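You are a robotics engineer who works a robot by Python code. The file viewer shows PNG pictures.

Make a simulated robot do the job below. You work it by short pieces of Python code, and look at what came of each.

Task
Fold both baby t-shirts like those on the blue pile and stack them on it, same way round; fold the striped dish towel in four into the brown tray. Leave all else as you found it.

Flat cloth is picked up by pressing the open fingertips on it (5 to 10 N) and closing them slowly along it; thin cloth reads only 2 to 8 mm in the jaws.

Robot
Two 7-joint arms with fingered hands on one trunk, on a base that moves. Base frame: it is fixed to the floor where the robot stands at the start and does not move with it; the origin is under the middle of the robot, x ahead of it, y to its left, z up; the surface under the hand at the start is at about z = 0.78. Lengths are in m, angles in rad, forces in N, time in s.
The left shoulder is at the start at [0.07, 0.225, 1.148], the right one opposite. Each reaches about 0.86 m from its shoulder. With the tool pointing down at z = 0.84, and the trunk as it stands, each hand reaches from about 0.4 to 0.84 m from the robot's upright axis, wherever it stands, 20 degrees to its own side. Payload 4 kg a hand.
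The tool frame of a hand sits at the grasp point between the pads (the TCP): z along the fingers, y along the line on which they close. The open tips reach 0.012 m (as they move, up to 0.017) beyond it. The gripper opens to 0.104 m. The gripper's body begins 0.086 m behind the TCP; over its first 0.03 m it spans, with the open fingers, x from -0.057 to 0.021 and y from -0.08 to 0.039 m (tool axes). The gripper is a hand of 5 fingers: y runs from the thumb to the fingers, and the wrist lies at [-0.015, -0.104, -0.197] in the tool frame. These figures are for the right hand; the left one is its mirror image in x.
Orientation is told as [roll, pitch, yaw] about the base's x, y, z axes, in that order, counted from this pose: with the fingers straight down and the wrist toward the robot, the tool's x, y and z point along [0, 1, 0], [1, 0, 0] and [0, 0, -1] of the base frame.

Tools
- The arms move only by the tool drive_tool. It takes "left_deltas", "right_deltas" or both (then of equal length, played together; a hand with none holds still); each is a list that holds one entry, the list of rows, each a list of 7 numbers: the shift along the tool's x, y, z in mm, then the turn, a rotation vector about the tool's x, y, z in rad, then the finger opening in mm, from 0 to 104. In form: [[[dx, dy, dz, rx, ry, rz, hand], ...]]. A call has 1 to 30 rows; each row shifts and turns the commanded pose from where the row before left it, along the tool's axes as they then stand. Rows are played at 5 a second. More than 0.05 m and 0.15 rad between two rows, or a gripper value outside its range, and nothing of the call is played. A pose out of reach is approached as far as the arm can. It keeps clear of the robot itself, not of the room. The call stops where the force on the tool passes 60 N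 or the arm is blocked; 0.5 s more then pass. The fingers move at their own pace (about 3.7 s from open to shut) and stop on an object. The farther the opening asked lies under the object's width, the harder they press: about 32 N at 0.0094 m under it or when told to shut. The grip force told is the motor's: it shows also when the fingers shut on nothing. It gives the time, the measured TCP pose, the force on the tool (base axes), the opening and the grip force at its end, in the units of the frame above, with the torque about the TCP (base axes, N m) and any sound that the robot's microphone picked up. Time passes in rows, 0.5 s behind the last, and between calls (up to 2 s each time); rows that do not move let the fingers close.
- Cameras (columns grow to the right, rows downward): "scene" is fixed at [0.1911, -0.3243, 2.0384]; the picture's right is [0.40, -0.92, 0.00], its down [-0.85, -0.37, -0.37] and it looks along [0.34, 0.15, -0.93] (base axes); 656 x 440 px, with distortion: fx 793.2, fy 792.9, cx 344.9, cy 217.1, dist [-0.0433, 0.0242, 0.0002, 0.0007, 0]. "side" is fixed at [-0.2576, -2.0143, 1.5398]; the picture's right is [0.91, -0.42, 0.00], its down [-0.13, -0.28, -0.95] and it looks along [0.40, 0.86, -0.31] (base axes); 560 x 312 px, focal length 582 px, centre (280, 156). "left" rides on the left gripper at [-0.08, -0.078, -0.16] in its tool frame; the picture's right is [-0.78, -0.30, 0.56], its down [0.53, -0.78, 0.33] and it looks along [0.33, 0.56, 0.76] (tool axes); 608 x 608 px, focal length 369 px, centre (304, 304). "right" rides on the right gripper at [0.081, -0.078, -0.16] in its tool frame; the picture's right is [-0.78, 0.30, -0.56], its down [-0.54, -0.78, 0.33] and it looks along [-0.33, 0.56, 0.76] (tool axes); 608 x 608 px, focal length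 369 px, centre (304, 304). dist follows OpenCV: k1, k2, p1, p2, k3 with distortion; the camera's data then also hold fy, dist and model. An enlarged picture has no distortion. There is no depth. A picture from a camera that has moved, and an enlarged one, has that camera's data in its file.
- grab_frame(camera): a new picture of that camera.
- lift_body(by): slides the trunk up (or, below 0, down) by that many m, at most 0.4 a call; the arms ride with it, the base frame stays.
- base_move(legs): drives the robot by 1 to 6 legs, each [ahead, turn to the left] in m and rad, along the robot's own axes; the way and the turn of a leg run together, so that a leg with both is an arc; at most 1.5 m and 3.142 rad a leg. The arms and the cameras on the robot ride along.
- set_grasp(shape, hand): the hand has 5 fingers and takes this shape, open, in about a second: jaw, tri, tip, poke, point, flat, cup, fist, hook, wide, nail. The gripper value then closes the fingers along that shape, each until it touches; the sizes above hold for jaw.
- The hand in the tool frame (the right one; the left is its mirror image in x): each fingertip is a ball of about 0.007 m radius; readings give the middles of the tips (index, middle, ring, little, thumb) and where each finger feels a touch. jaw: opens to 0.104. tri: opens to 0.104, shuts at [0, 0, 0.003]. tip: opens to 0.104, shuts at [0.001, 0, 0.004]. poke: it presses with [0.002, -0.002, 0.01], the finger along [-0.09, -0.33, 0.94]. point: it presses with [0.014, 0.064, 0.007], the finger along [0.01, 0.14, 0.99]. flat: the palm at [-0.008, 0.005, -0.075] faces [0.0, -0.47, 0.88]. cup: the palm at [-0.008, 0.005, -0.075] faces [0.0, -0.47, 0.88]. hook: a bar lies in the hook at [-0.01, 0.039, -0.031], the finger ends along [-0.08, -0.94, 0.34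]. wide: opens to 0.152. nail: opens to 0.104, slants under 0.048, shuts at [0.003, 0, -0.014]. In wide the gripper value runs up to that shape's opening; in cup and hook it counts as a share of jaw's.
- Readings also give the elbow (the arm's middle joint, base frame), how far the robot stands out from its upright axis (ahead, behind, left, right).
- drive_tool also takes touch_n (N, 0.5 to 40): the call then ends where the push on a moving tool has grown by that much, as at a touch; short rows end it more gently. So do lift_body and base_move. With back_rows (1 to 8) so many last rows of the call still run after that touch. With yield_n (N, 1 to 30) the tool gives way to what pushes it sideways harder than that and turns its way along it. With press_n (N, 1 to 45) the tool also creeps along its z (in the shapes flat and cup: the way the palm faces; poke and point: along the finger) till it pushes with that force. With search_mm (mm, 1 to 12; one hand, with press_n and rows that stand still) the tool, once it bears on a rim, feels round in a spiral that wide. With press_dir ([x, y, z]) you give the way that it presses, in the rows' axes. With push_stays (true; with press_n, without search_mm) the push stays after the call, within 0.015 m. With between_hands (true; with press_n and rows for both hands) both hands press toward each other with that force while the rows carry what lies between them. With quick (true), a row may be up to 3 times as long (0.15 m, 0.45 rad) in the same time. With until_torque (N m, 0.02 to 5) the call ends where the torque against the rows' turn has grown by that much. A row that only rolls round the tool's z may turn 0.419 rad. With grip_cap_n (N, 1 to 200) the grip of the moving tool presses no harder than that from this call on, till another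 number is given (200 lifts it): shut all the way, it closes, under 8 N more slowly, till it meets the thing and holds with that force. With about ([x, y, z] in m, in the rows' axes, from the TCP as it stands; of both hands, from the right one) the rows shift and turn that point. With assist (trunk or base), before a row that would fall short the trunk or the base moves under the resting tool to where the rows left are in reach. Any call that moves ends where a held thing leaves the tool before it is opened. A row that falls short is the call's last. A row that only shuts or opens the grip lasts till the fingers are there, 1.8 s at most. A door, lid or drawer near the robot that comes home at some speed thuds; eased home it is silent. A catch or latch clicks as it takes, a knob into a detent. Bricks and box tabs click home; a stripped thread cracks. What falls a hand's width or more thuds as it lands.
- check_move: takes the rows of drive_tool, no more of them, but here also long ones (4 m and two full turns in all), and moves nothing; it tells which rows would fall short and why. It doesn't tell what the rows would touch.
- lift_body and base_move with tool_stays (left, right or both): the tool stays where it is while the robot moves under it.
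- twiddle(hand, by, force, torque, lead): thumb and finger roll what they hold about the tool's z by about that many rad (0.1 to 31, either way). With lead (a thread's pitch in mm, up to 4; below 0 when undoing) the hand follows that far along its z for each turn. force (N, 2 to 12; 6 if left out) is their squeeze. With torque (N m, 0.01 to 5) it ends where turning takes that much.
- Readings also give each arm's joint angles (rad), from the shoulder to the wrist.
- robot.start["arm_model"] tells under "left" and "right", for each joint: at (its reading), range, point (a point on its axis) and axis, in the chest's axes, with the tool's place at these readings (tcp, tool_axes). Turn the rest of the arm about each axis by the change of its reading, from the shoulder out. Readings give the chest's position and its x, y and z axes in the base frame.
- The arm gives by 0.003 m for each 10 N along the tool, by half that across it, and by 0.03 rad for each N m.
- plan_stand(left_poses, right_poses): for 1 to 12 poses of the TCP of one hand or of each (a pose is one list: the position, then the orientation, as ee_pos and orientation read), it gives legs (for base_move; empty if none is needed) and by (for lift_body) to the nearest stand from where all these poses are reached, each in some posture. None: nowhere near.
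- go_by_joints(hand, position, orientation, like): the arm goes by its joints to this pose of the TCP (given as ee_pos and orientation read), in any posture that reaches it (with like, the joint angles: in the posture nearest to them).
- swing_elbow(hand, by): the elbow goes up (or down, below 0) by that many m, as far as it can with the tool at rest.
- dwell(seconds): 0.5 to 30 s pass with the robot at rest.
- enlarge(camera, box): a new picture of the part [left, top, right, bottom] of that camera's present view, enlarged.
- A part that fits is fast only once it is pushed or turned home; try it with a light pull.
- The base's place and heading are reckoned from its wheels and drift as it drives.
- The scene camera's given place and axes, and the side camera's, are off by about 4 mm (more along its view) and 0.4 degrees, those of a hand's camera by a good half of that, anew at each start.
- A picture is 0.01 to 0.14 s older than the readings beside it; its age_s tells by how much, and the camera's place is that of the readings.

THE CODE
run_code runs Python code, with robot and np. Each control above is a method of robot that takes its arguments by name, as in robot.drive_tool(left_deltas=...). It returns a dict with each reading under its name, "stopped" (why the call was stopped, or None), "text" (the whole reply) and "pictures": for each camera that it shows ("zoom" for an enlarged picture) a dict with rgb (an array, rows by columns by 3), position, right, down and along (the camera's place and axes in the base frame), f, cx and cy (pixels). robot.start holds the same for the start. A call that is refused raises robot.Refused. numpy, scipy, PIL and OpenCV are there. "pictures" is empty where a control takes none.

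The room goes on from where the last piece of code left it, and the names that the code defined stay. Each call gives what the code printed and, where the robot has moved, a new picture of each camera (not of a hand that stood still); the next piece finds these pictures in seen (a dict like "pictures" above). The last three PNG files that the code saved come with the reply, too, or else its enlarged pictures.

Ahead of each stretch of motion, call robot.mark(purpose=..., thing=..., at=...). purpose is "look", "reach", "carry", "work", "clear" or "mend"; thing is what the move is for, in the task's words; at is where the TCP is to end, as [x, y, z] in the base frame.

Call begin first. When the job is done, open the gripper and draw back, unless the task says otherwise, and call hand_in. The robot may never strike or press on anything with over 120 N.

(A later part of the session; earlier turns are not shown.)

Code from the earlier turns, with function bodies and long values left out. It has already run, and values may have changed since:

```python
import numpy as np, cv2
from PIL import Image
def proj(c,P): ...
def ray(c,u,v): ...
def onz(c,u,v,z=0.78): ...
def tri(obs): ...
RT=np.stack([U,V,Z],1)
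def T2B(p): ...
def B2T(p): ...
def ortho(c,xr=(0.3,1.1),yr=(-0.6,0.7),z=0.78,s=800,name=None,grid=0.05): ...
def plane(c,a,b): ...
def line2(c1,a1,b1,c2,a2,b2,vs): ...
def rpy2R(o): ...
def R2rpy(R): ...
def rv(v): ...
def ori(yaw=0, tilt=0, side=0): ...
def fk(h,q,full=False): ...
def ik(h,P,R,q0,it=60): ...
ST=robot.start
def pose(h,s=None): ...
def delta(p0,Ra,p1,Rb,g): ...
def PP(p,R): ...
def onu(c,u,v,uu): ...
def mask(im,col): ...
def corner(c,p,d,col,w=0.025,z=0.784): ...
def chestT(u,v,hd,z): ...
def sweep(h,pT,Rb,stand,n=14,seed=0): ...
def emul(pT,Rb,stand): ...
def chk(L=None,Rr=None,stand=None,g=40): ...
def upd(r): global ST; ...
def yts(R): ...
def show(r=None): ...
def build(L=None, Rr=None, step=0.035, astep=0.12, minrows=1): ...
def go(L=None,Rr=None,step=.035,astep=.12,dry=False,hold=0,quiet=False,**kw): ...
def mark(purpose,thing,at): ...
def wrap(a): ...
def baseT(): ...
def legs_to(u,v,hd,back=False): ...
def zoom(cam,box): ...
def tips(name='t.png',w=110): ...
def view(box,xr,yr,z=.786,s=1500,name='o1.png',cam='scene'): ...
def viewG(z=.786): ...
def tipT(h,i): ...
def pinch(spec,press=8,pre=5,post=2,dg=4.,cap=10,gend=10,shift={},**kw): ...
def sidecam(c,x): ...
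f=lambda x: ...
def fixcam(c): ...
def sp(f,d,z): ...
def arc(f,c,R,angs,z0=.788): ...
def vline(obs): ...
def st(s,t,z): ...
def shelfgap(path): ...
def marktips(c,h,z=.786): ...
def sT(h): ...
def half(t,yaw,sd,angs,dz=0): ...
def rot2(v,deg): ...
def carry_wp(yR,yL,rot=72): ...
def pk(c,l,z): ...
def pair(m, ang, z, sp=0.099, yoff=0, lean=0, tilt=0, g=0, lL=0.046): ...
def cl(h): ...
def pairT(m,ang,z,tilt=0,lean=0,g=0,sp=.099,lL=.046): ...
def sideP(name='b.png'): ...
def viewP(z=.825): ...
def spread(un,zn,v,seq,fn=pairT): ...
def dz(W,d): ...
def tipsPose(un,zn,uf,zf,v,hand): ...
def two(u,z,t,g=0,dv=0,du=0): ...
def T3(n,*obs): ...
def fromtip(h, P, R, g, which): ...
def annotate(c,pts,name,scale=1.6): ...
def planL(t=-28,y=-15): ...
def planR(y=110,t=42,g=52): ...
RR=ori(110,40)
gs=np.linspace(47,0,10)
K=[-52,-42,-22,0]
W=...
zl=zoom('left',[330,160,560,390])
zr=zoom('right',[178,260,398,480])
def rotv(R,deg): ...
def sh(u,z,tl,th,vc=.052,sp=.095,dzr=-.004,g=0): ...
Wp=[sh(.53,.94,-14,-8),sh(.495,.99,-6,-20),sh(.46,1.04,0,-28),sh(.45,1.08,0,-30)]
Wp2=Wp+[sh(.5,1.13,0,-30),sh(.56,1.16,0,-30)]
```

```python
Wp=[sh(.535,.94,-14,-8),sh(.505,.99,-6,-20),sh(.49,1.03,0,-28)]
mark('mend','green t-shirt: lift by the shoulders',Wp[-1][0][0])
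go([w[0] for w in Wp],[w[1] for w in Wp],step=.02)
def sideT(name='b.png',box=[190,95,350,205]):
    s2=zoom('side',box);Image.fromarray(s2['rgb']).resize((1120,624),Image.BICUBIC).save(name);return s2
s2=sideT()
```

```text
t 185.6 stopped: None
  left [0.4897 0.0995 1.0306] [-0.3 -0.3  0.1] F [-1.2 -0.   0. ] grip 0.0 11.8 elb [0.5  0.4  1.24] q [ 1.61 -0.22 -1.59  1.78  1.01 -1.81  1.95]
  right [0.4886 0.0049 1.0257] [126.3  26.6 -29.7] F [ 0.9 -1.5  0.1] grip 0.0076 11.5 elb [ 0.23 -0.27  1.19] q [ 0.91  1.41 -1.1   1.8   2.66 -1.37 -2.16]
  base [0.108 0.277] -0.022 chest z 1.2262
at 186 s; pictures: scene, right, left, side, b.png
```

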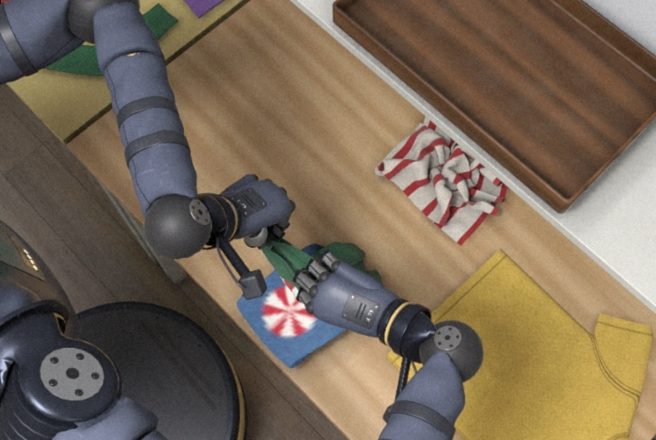

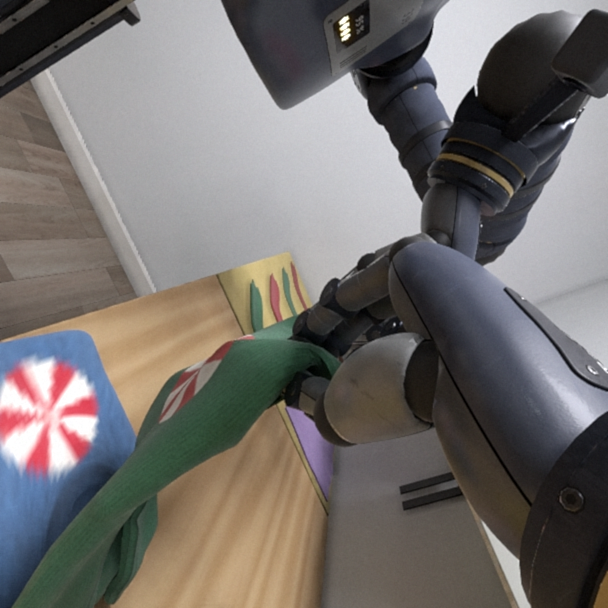

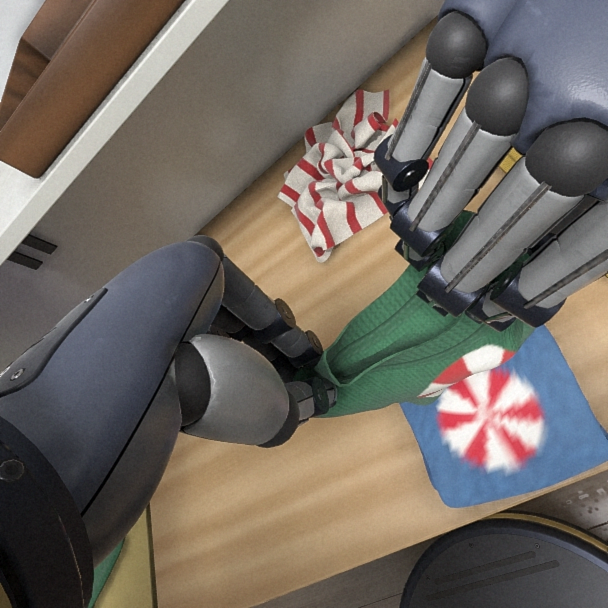

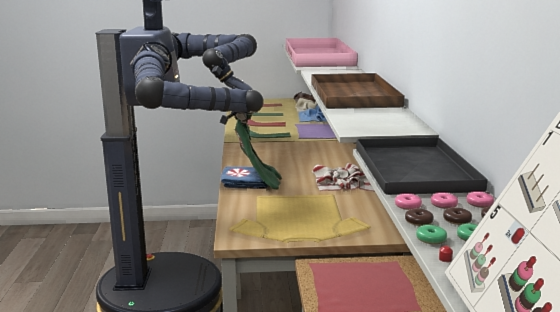

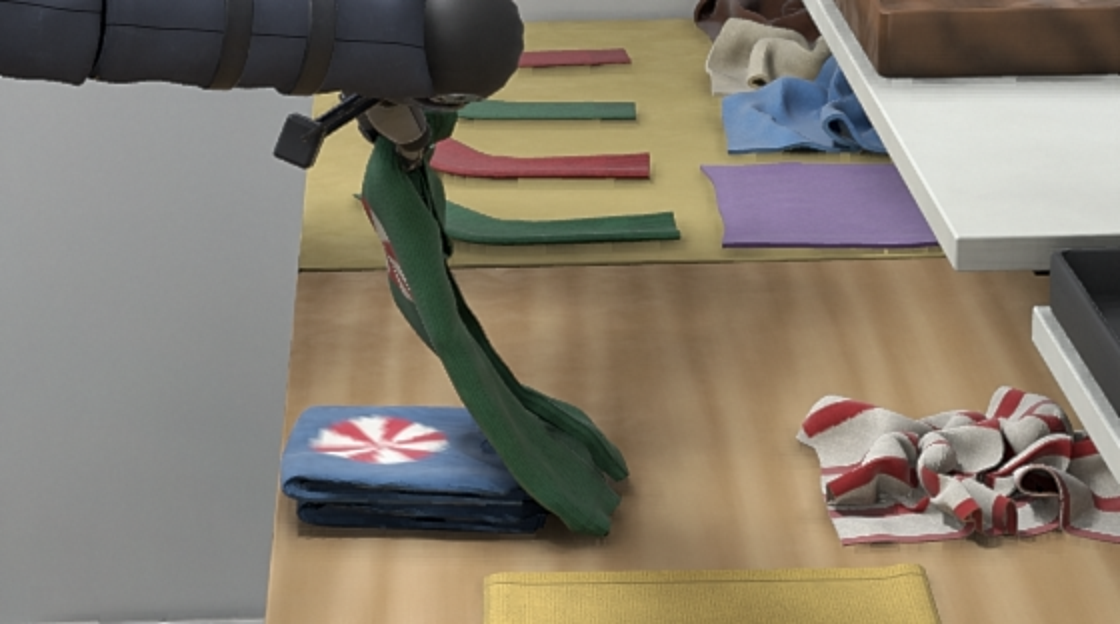

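```python
s2=sideP();c=viewP(.81);s3=sideT('c.png',[225,110,305,160])
```

```text
at 186 s; pictures: b.png, o1.png, c.png
```

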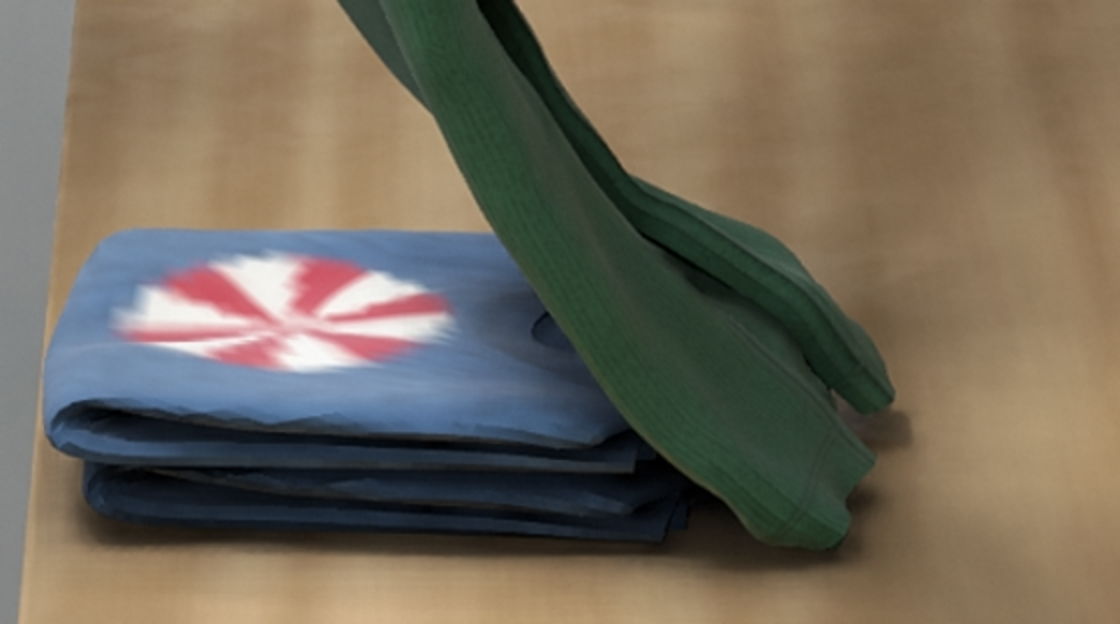

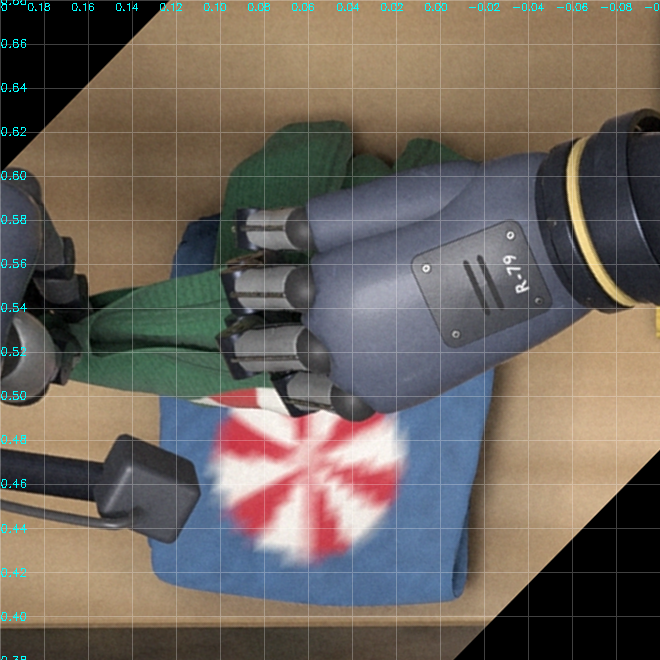

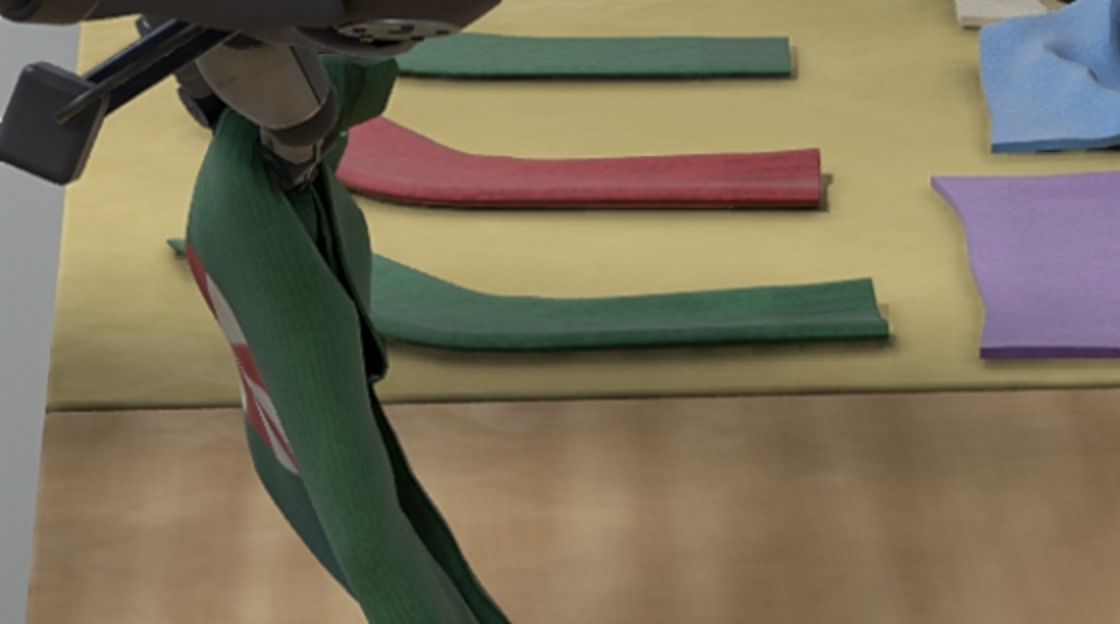

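```python
vc=.058
Wp=[sh(.45,1.035,0,-28,vc),sh(.41,1.025,0,-28,vc),sh(.385,1.0,0,-28,vc),sh(.37,.97,0,-28,vc),sh(.40,.965,-5,-25,vc),sh(.45,.96,-12,-18,vc),sh(.50,.925,-20,-10,vc),sh(.54,.88,-25,-3,vc),sh(.555,.85,-28,0,vc)]
go([w[0] for w in Wp],[w[1] for w in Wp],dry=True,step=.03)
```

```text
20 rows; shelf gap {'left': 0.153, 'right': 0.134}
left hand would fall short: row 6, 7, 8 (row 6: the arm would meet the robot's body; short by 0.012 m and 0.0 rad; another posture of the arm reaches the last pose; with assist the robot looks for a place from which the rows are in reach)
at 186 s; pictures: scene, side
```

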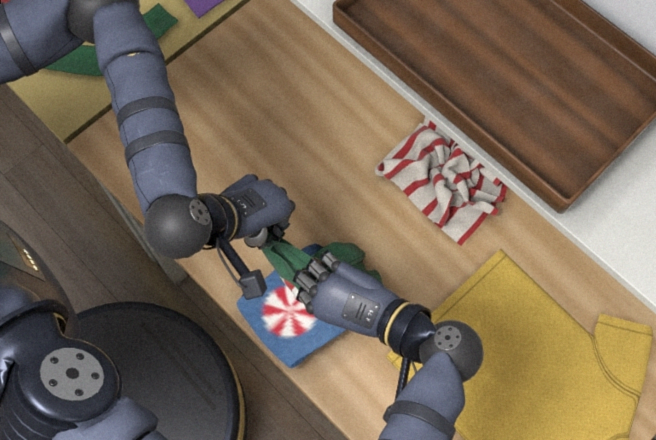

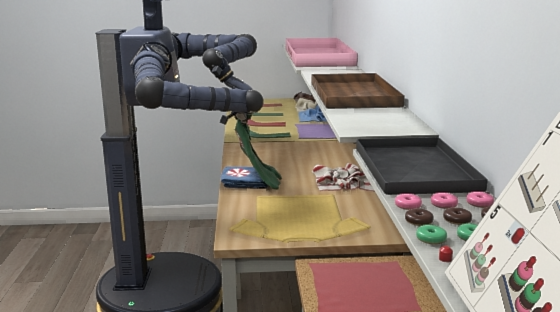

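```python
def sh(u,z,tl,th,vc=.058,sp=.095,dzr=-.004,g=0,yl=0):
    return ([u,vc+sp/2,z],ori(yl,tl),g),([u,vc-sp/2,z+dzr],rotv(RR,th),g)
for yl,tl in((-20,0),(-30,0),(-25,10),(0,-12),(-20,-10)):
    Wp=[sh(.45,1.035,tl/2,-28,yl=yl/2),sh(.41,1.025,tl,-28,yl=yl),sh(.385,1.0,tl,-28,yl=yl),sh(.36,.97,tl,-28,yl=yl),sh(.40,.965,-5,-25,yl=yl),sh(.45,.96,-12,-18,yl=yl/2),sh(.50,.925,-20,-10),sh(.54,.88,-25,-3),sh(.555,.85,-28,0)]
    print(yl,tl);go([w[0] for w in Wp],[w[1] for w in Wp],dry=True,step=.03)
```

```text
-20 0
20 rows; shelf gap {'left': 0.153, 'right': 0.134}
left hand would fall short: row 7, 8 (row 7: the arm would meet the robot's body; short by 0.017 m and 0.0 rad; another posture of the arm reaches the last pose; with assist the robot looks for a place from which the rows are in reach)
-30 0
23 rows; shelf gap {'left': 0.153, 'right': 0.134}
left hand would fall short: row 10 (row 10: the arm would meet the robot's body; short by 0.019 m and 0.0 rad; another posture of the arm reaches the last pose; with assist the robot looks for a place from which the rows are in reach)
-25 10
22 rows; shelf gap {'left': 0.153, 'right': 0.134}
left hand would fall short: row 5, 6, 7, 8 (row 5: the arm would meet the robot's body; short by 0.017 m and 0.0 rad; another posture of the arm reaches the last pose; with assist the robot looks for a place from which the rows are in reach)
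0 -12
20 rows; shelf gap {'left': 0.153, 'right': 0.134}
every row is in reach
-20 -10
20 rows; shelf gap {'left': 0.153, 'right': 0.134}
every row is in reach
at 186 s; pictures: scene, side
```

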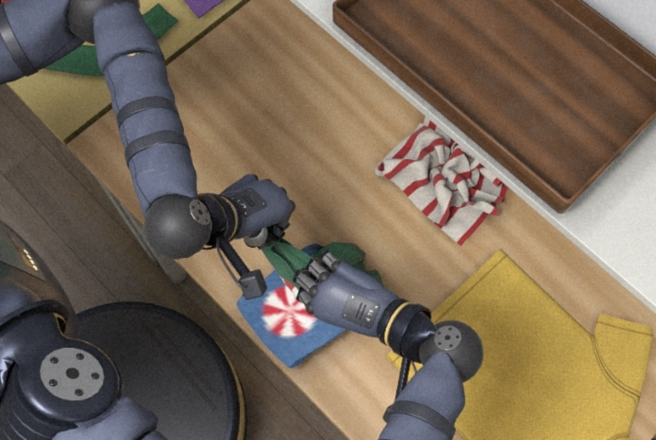

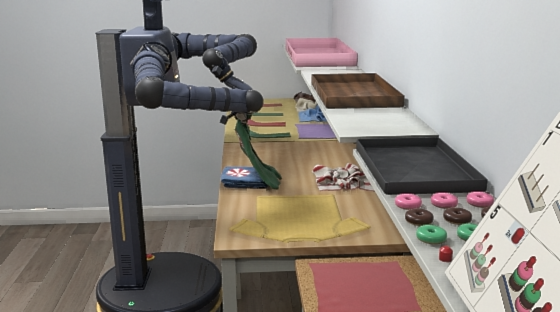

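```python
Wp=[sh(.45,1.035,-6,-28,.058),sh(.415,1.025,-12,-28,.064)]
mark('mend','green t-shirt: draw hem onto the blue pile',Wp[-1][0][0])
go([w[0] for w in Wp],[w[1] for w in Wp],step=.015)
s2=sideT('b.png',[195,120,305,195]);c=viewP(.82)
```

```text
t 188.0 stopped: None
  left [0.4153 0.1117 1.0244] [  0.  -11.8   0.1] F [ 0.1 -1.3  1.5] grip 0.0 11.9 elb [0.5  0.4  1.25] q [ 1.64 -0.23 -1.57  1.88  1.25 -1.77  2.1 ]
  right [0.4154 0.0167 1.0202] [126.6  26.2 -29.3] F [ 1.7 -1.4  1.2] grip 0.0076 11.6 elb [ 0.18 -0.28  1.23] q [ 0.82  1.62 -1.16  2.05  2.72 -1.25 -2.27]
  base [0.108 0.277] -0.022 chest z 1.2272
at 188 s; pictures: scene, right, left, side, b.png, o1.png
```

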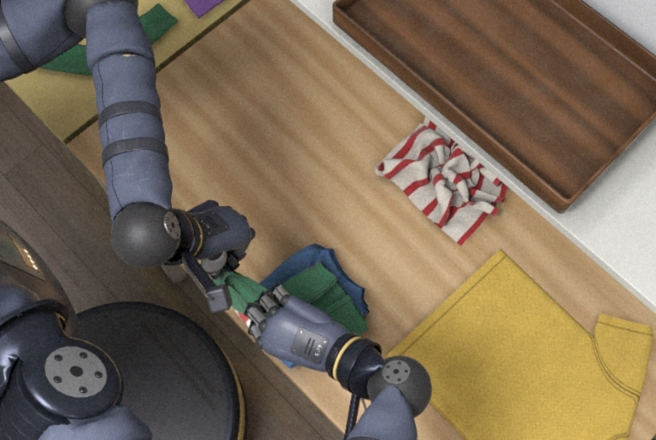

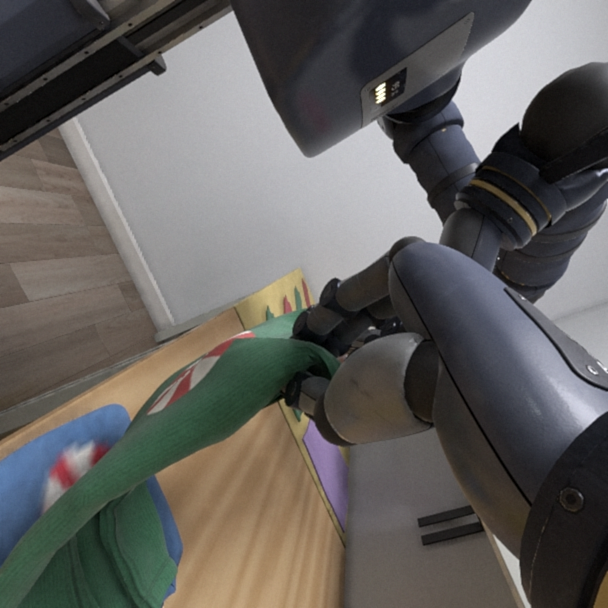

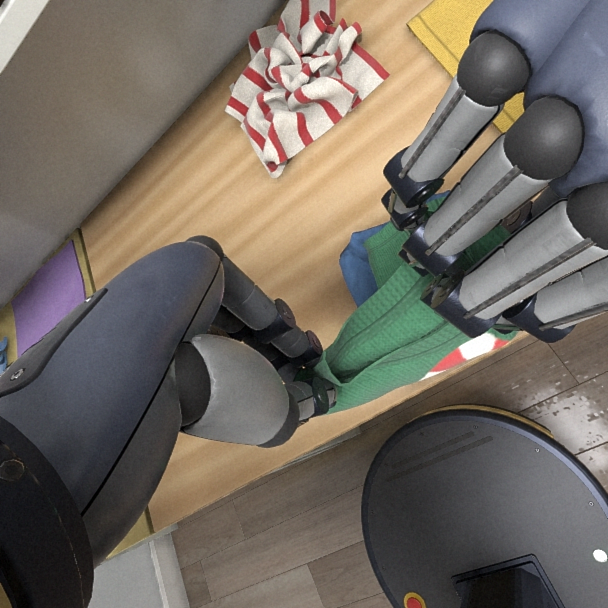

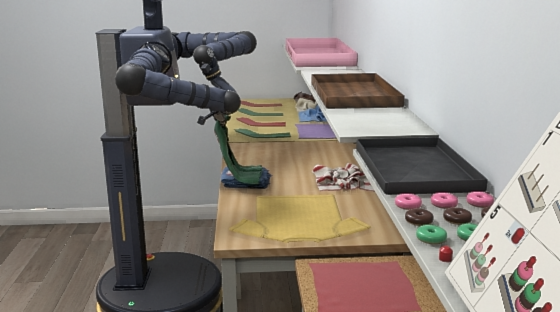

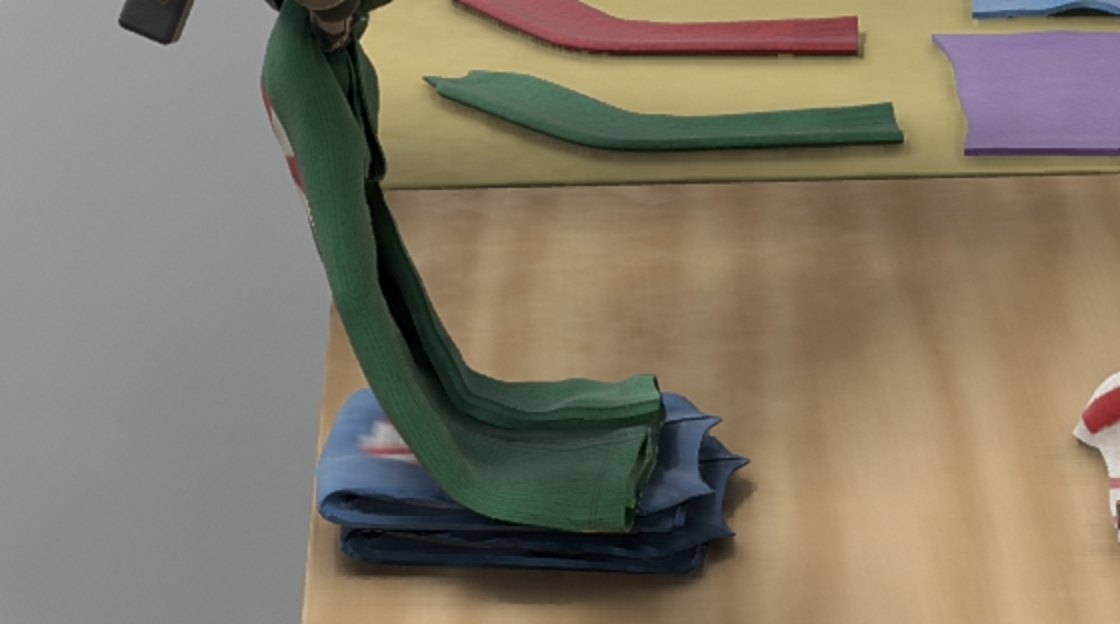

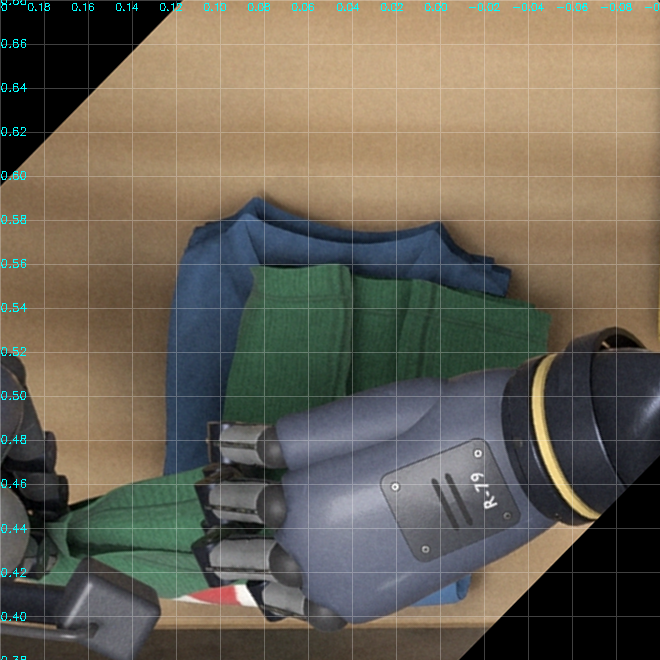

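```python
Wp=[sh(.46,1.06,-8,-28,.06,dzr=-.010),sh(.51,1.10,-4,-28,.056,dzr=-.016),sh(.54,1.128,0,-28,.052,dzr=-.018)]
go([w[0] for w in Wp],[w[1] for w in Wp],step=.02,dry=True)
mark('mend','green t-shirt: square the hem over the blue pile',Wp[-1][0][0])
go([w[0] for w in Wp],[w[1] for w in Wp],step=.02)
s2=sideT('b.png',[190,95,350,205]);c=viewP(.82)
```

```text
10 rows; shelf gap {'left': 0.162, 'right': 0.151}
every row is in reach
t 190.5 stopped: None
  left [0.5402 0.0999 1.1282] [ 0.  -0.1 -0.2] F [-2.1 -0.4 -0.8] grip 0.0 12.0 elb [0.49 0.42 1.34] q [ 1.93 -0.16 -1.57  1.63  1.29 -1.64  1.79]
  right [0.5399 0.0045 1.1112] [126.4  26.4 -29.8] F [1.2 0.3 1.1] grip 0.0076 11.7 elb [ 0.28 -0.26  1.19] q [ 1.12  1.27 -1.01  1.66  2.65 -1.51 -1.9 ]
  base [0.108 0.277] -0.02 chest z 1.2274
at 192 s; pictures: scene, right, left, side, b.png, o1.png
```

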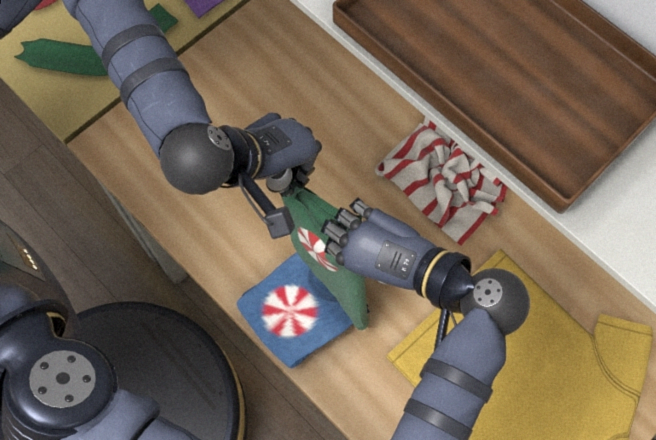

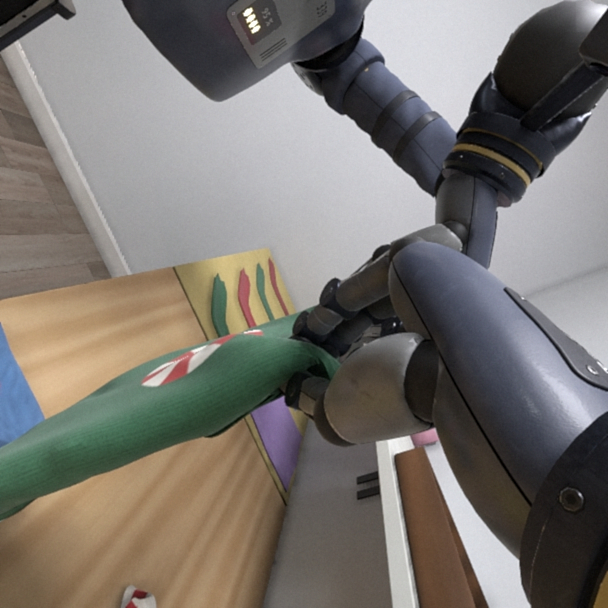

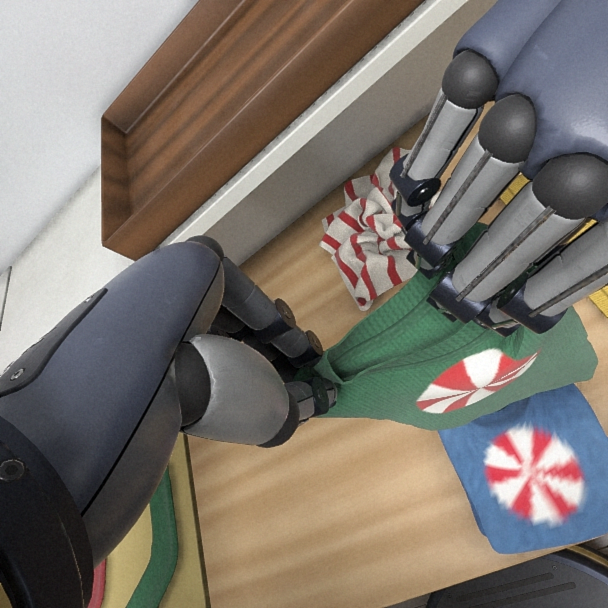

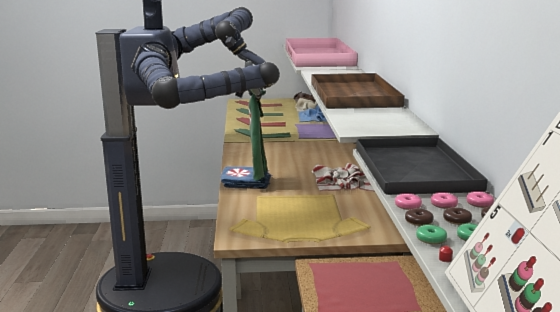

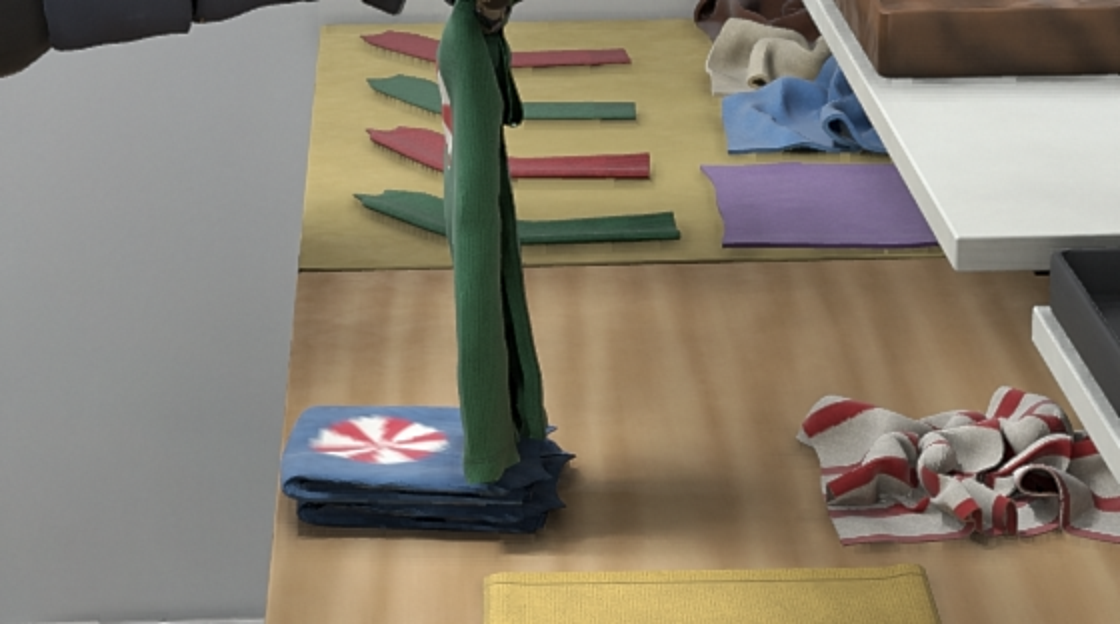

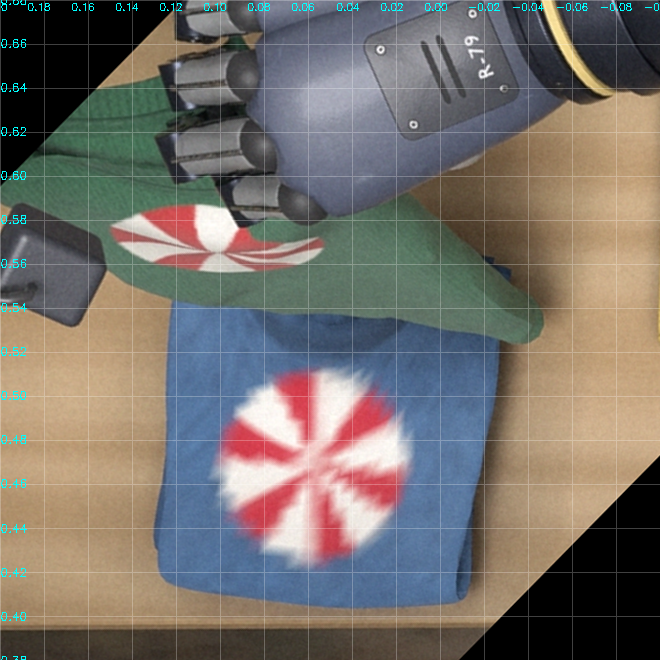

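```python
zs=zoom('scene',[270,215,390,345]);s2=sideP();zl=zoom('left',[400,280,608,488])
Image.fromarray(zs['rgb']).resize((1312,880),Image.BICUBIC).save('a.png');Image.fromarray(zl['rgb']).resize((912,912),Image.BICUBIC).save('c.png')
```

```text
at 192 s; pictures: b.png, a.png, c.png
```

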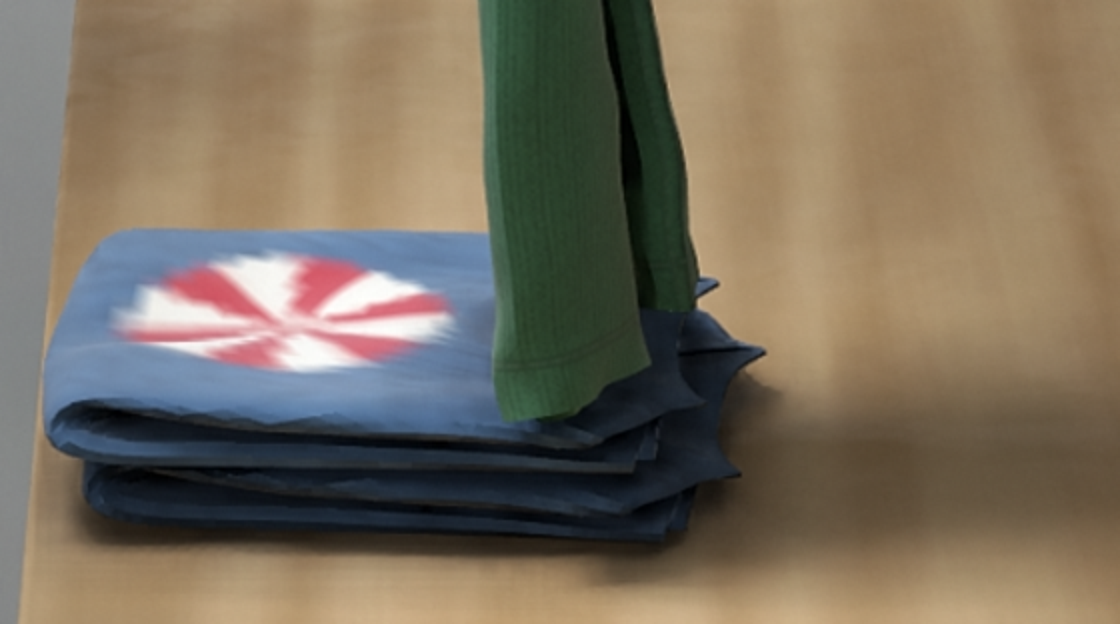

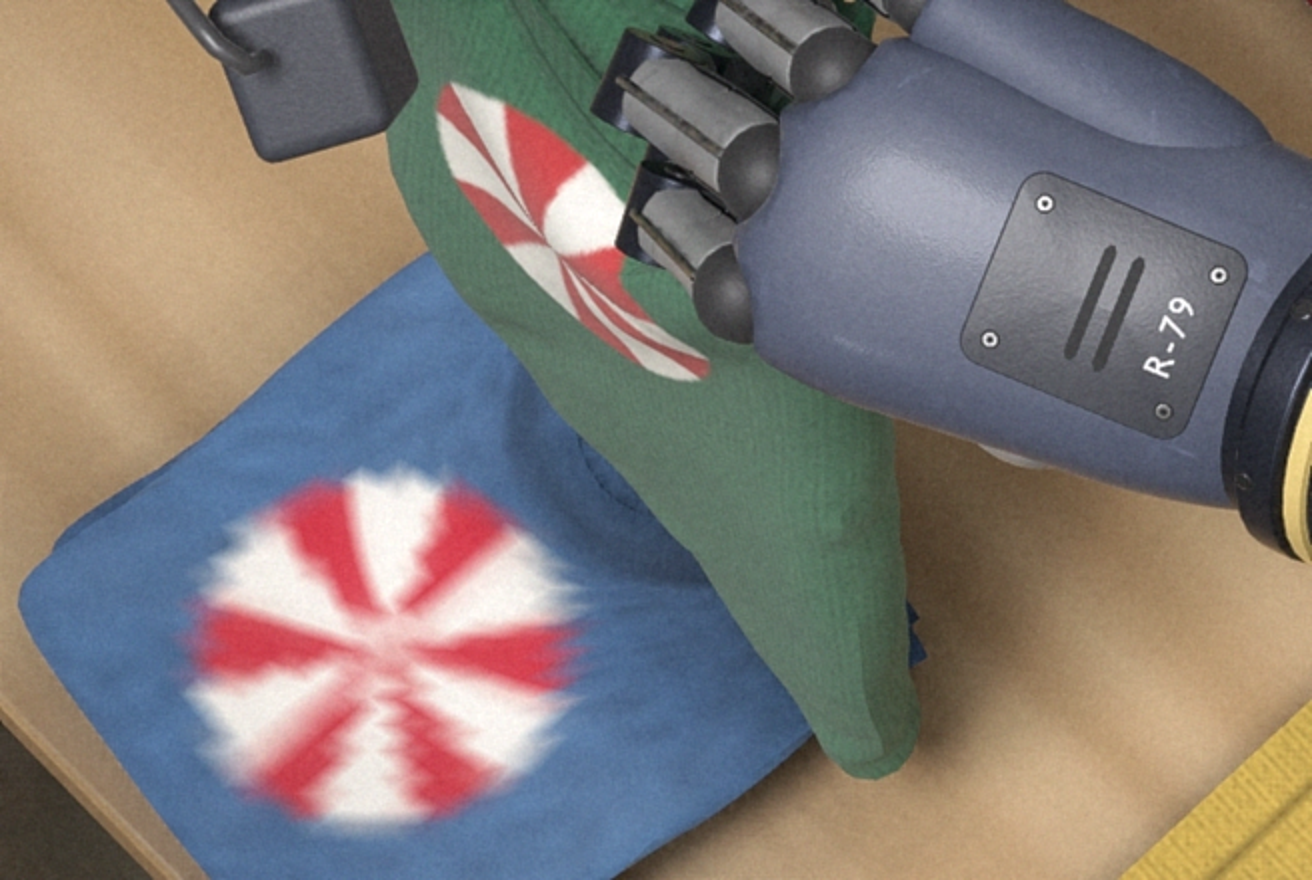

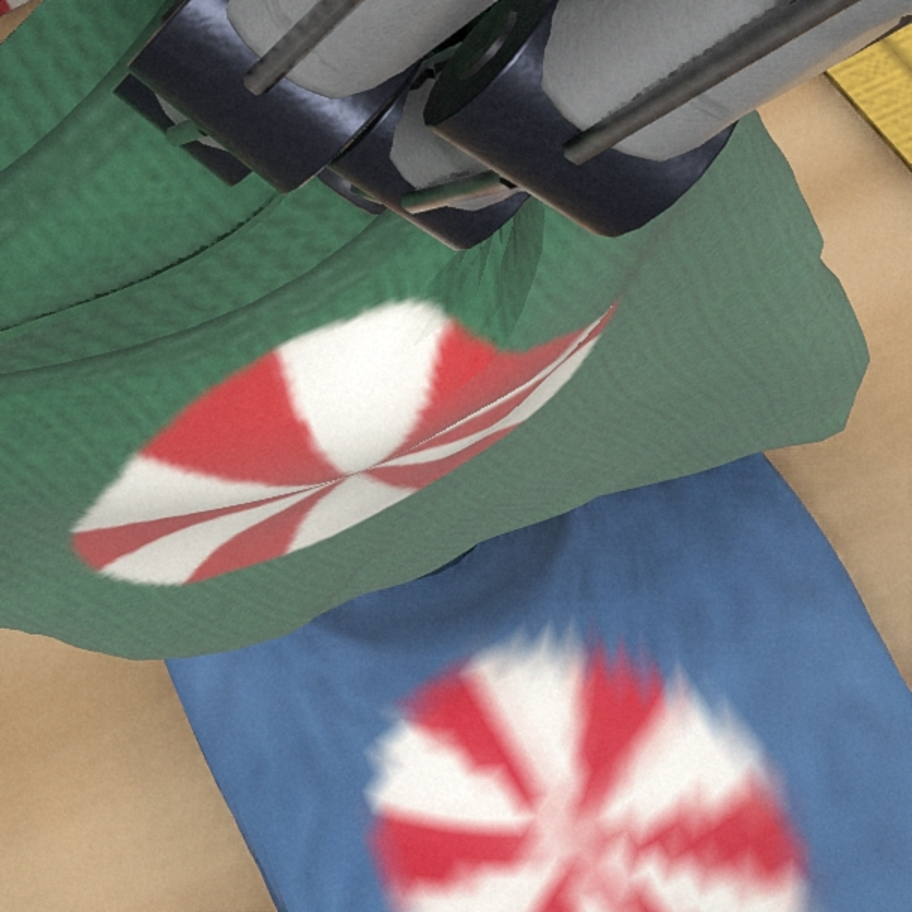

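```python
T3('hemR',(zs,870/2,778/2),(s2,515/2,418/2),(zl,850/1.5,425/1.5))
T3('print',(zs,553/2,250/2),(zl,357/1.5,472/1.5))
T3('printL',(zs,438/2,110/2),(zl,75/1.5,540/1.5))
T3('printR',(zs,708/2,370/2),(zl,617/1.5,305/1.5))
T3('blueprint',(zs,385/2,640/2),(zl,560/1.5,850/1.5),(s2,285/2,328/2))
print(tipT('right',0),tipT('right',4),tipT('left',0),tipT('left',4))
```

```text
hemR [ 0.5273 -0.0434  0.8241] [[-0.4, 1.7], [-4.0, 0.6], [-7.3, -6.8]]
print [0.5125 0.0361 1.0582] [[-1.4, 1.4], [-2.4, -4.0]]
printL [0.5167 0.0705 1.0663] [[1.5, -3.0], [4.8, 4.5]]
printR [ 5.1800e-01 -7.0000e-04  1.0525e+00] [[-1.5, 1.7], [-3.3, -4.2]]
blueprint [0.4706 0.0605 0.8131] [[-1.8, 4.0], [-3.6, -2.9], [1.4, -0.6]]
[0.529207   0.01307324 1.11011431] [5.41549056e-01 1.08775447e-03 1.10786446e+00] [0.54329812 0.09525908 1.12411224] [0.5300005  0.10086383 1.12531643]
at 192 s; pictures: none, as the robot has not moved
```

```python
D=-.02
Wp=[sh(.585,1.128,0,-28,.070,dzr=D),sh(.588,1.112,0,-28,.072,dzr=D),sh(.54,1.095,-3,-28,.074,dzr=D),sh(.48,1.065,-8,-28,.078,dzr=D),sh(.435,1.03,-12,-28,.082,dzr=D+.003)]
go([w[0] for w in Wp],[w[1] for w in Wp],step=.015,dry=True)
mark('mend','green t-shirt: lay its lower half on the blue pile',Wp[-1][0][0])
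go([w[0] for w in Wp],[w[1] for w in Wp],step=.015)
s2=sideT('b.png',[195,120,305,195]);c=viewP(.82)
```

```text
19 rows; shelf gap {'left': 0.112, 'right': 0.1}
every row is in reach
t 196.1 stopped: None
  left [0.4348 0.1294 1.0296] [  0.2 -11.9   0.1] F [-0.1 -0.9  1.1] grip 0.0 12.1 elb [0.5  0.42 1.28] q [ 1.75 -0.15 -1.63  1.91  1.33 -1.65  2.08]
  right [0.435  0.0342 1.0126] [126.6  26.4 -29.2] F [ 0.9 -0.8  2.8] grip 0.0076 11.3 elb [ 0.2  -0.28  1.21] q [ 0.79  1.52 -1.1   2.02  2.67 -1.22 -2.21]
  base [0.108 0.277] -0.02 chest z 1.227
at 196 s; pictures: scene, right, left, side, b.png, o1.png
```

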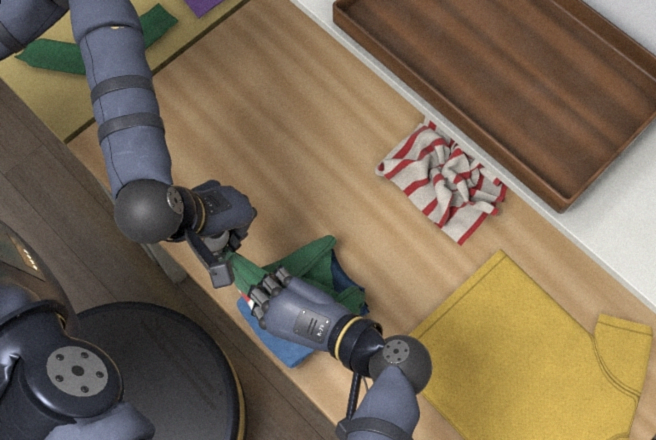

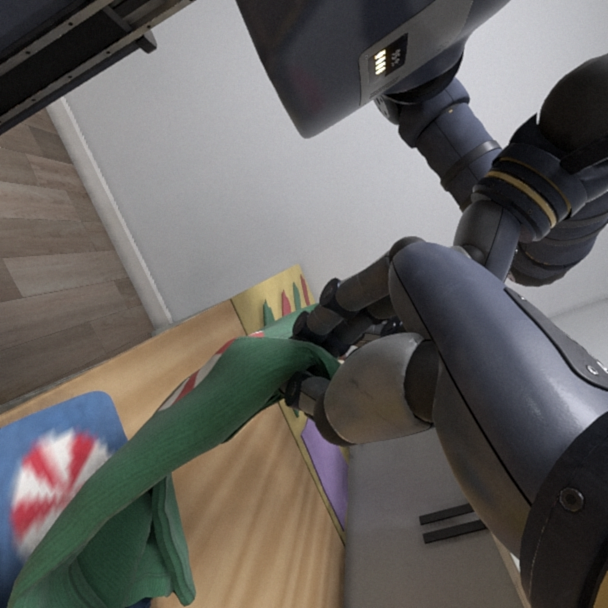

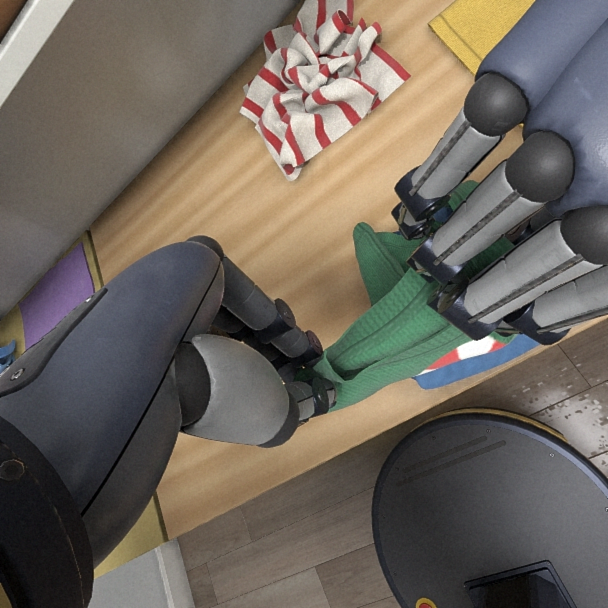

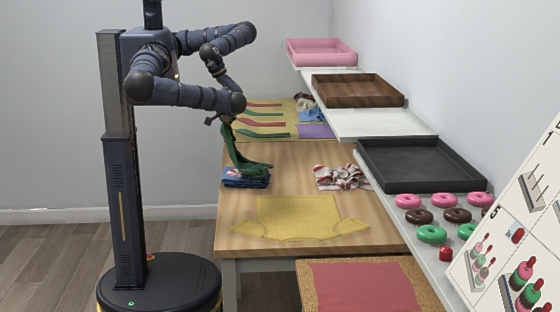

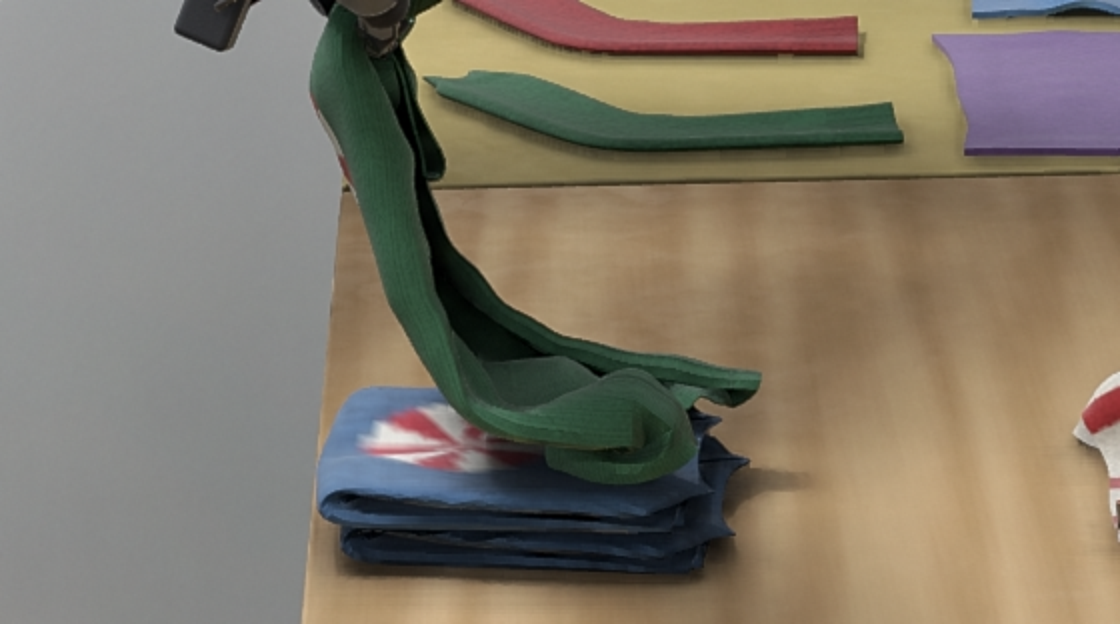

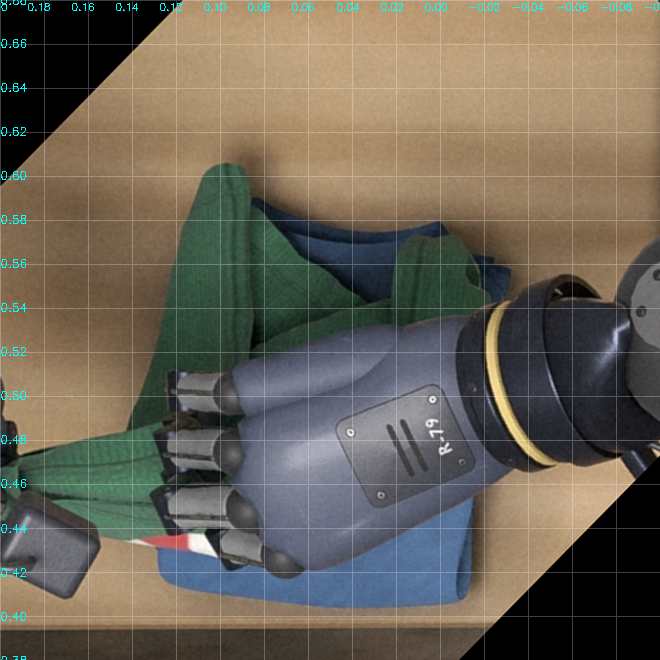

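```python
D=-.018
Wp=[sh(.47,1.085,-8,-28,.078,dzr=D),sh(.52,1.14,-3,-28,.075,dzr=D),sh(.57,1.16,0,-28,.074,dzr=D),sh(.62,1.158,0,-28,.072,dzr=D),sh(.638,1.14,0,-28,.072,dzr=D),sh(.638,1.125,0,-28,.072,dzr=D)]
go([w[0] for w in Wp],[w[1] for w in Wp],step=.022,dry=True)
rows,path=build([w[0] for w in Wp],[w[1] for w in Wp]);assert min(shelfgap(path).values())>.02
mark('mend','green t-shirt: free the tucked hem corner',Wp[-1][0][0])
go([w[0] for w in Wp],[w[1] for w in Wp],step=.022)
s2=sideT('b.png',[205,120,315,195]);c=viewP(.82)
```

```text
16 rows; shelf gap {'left': 0.065, 'right': 0.059}
every row is in reach
t 200.1 stopped: None
  left [0.6379 0.1195 1.1253] [ 0.   0.2 -0.1] F [-1.2 -0.   0.6] grip 0.0 11.8 elb [0.49 0.44 1.33] q [ 1.89 -0.09 -1.64  1.41  1.25 -1.5   1.55]
  right [0.638  0.0239 1.1079] [126.8  26.2 -29.8] F [ 0.5 -0.1  0.5] grip 0.0076 12.4 elb [ 0.37 -0.21  1.17] q [ 1.23  0.94 -1.02  1.25  2.5  -1.64 -1.88]
  base [0.108 0.277] -0.022 chest z 1.2275
at 201 s; pictures: scene, right, left, side, b.png, o1.png
```

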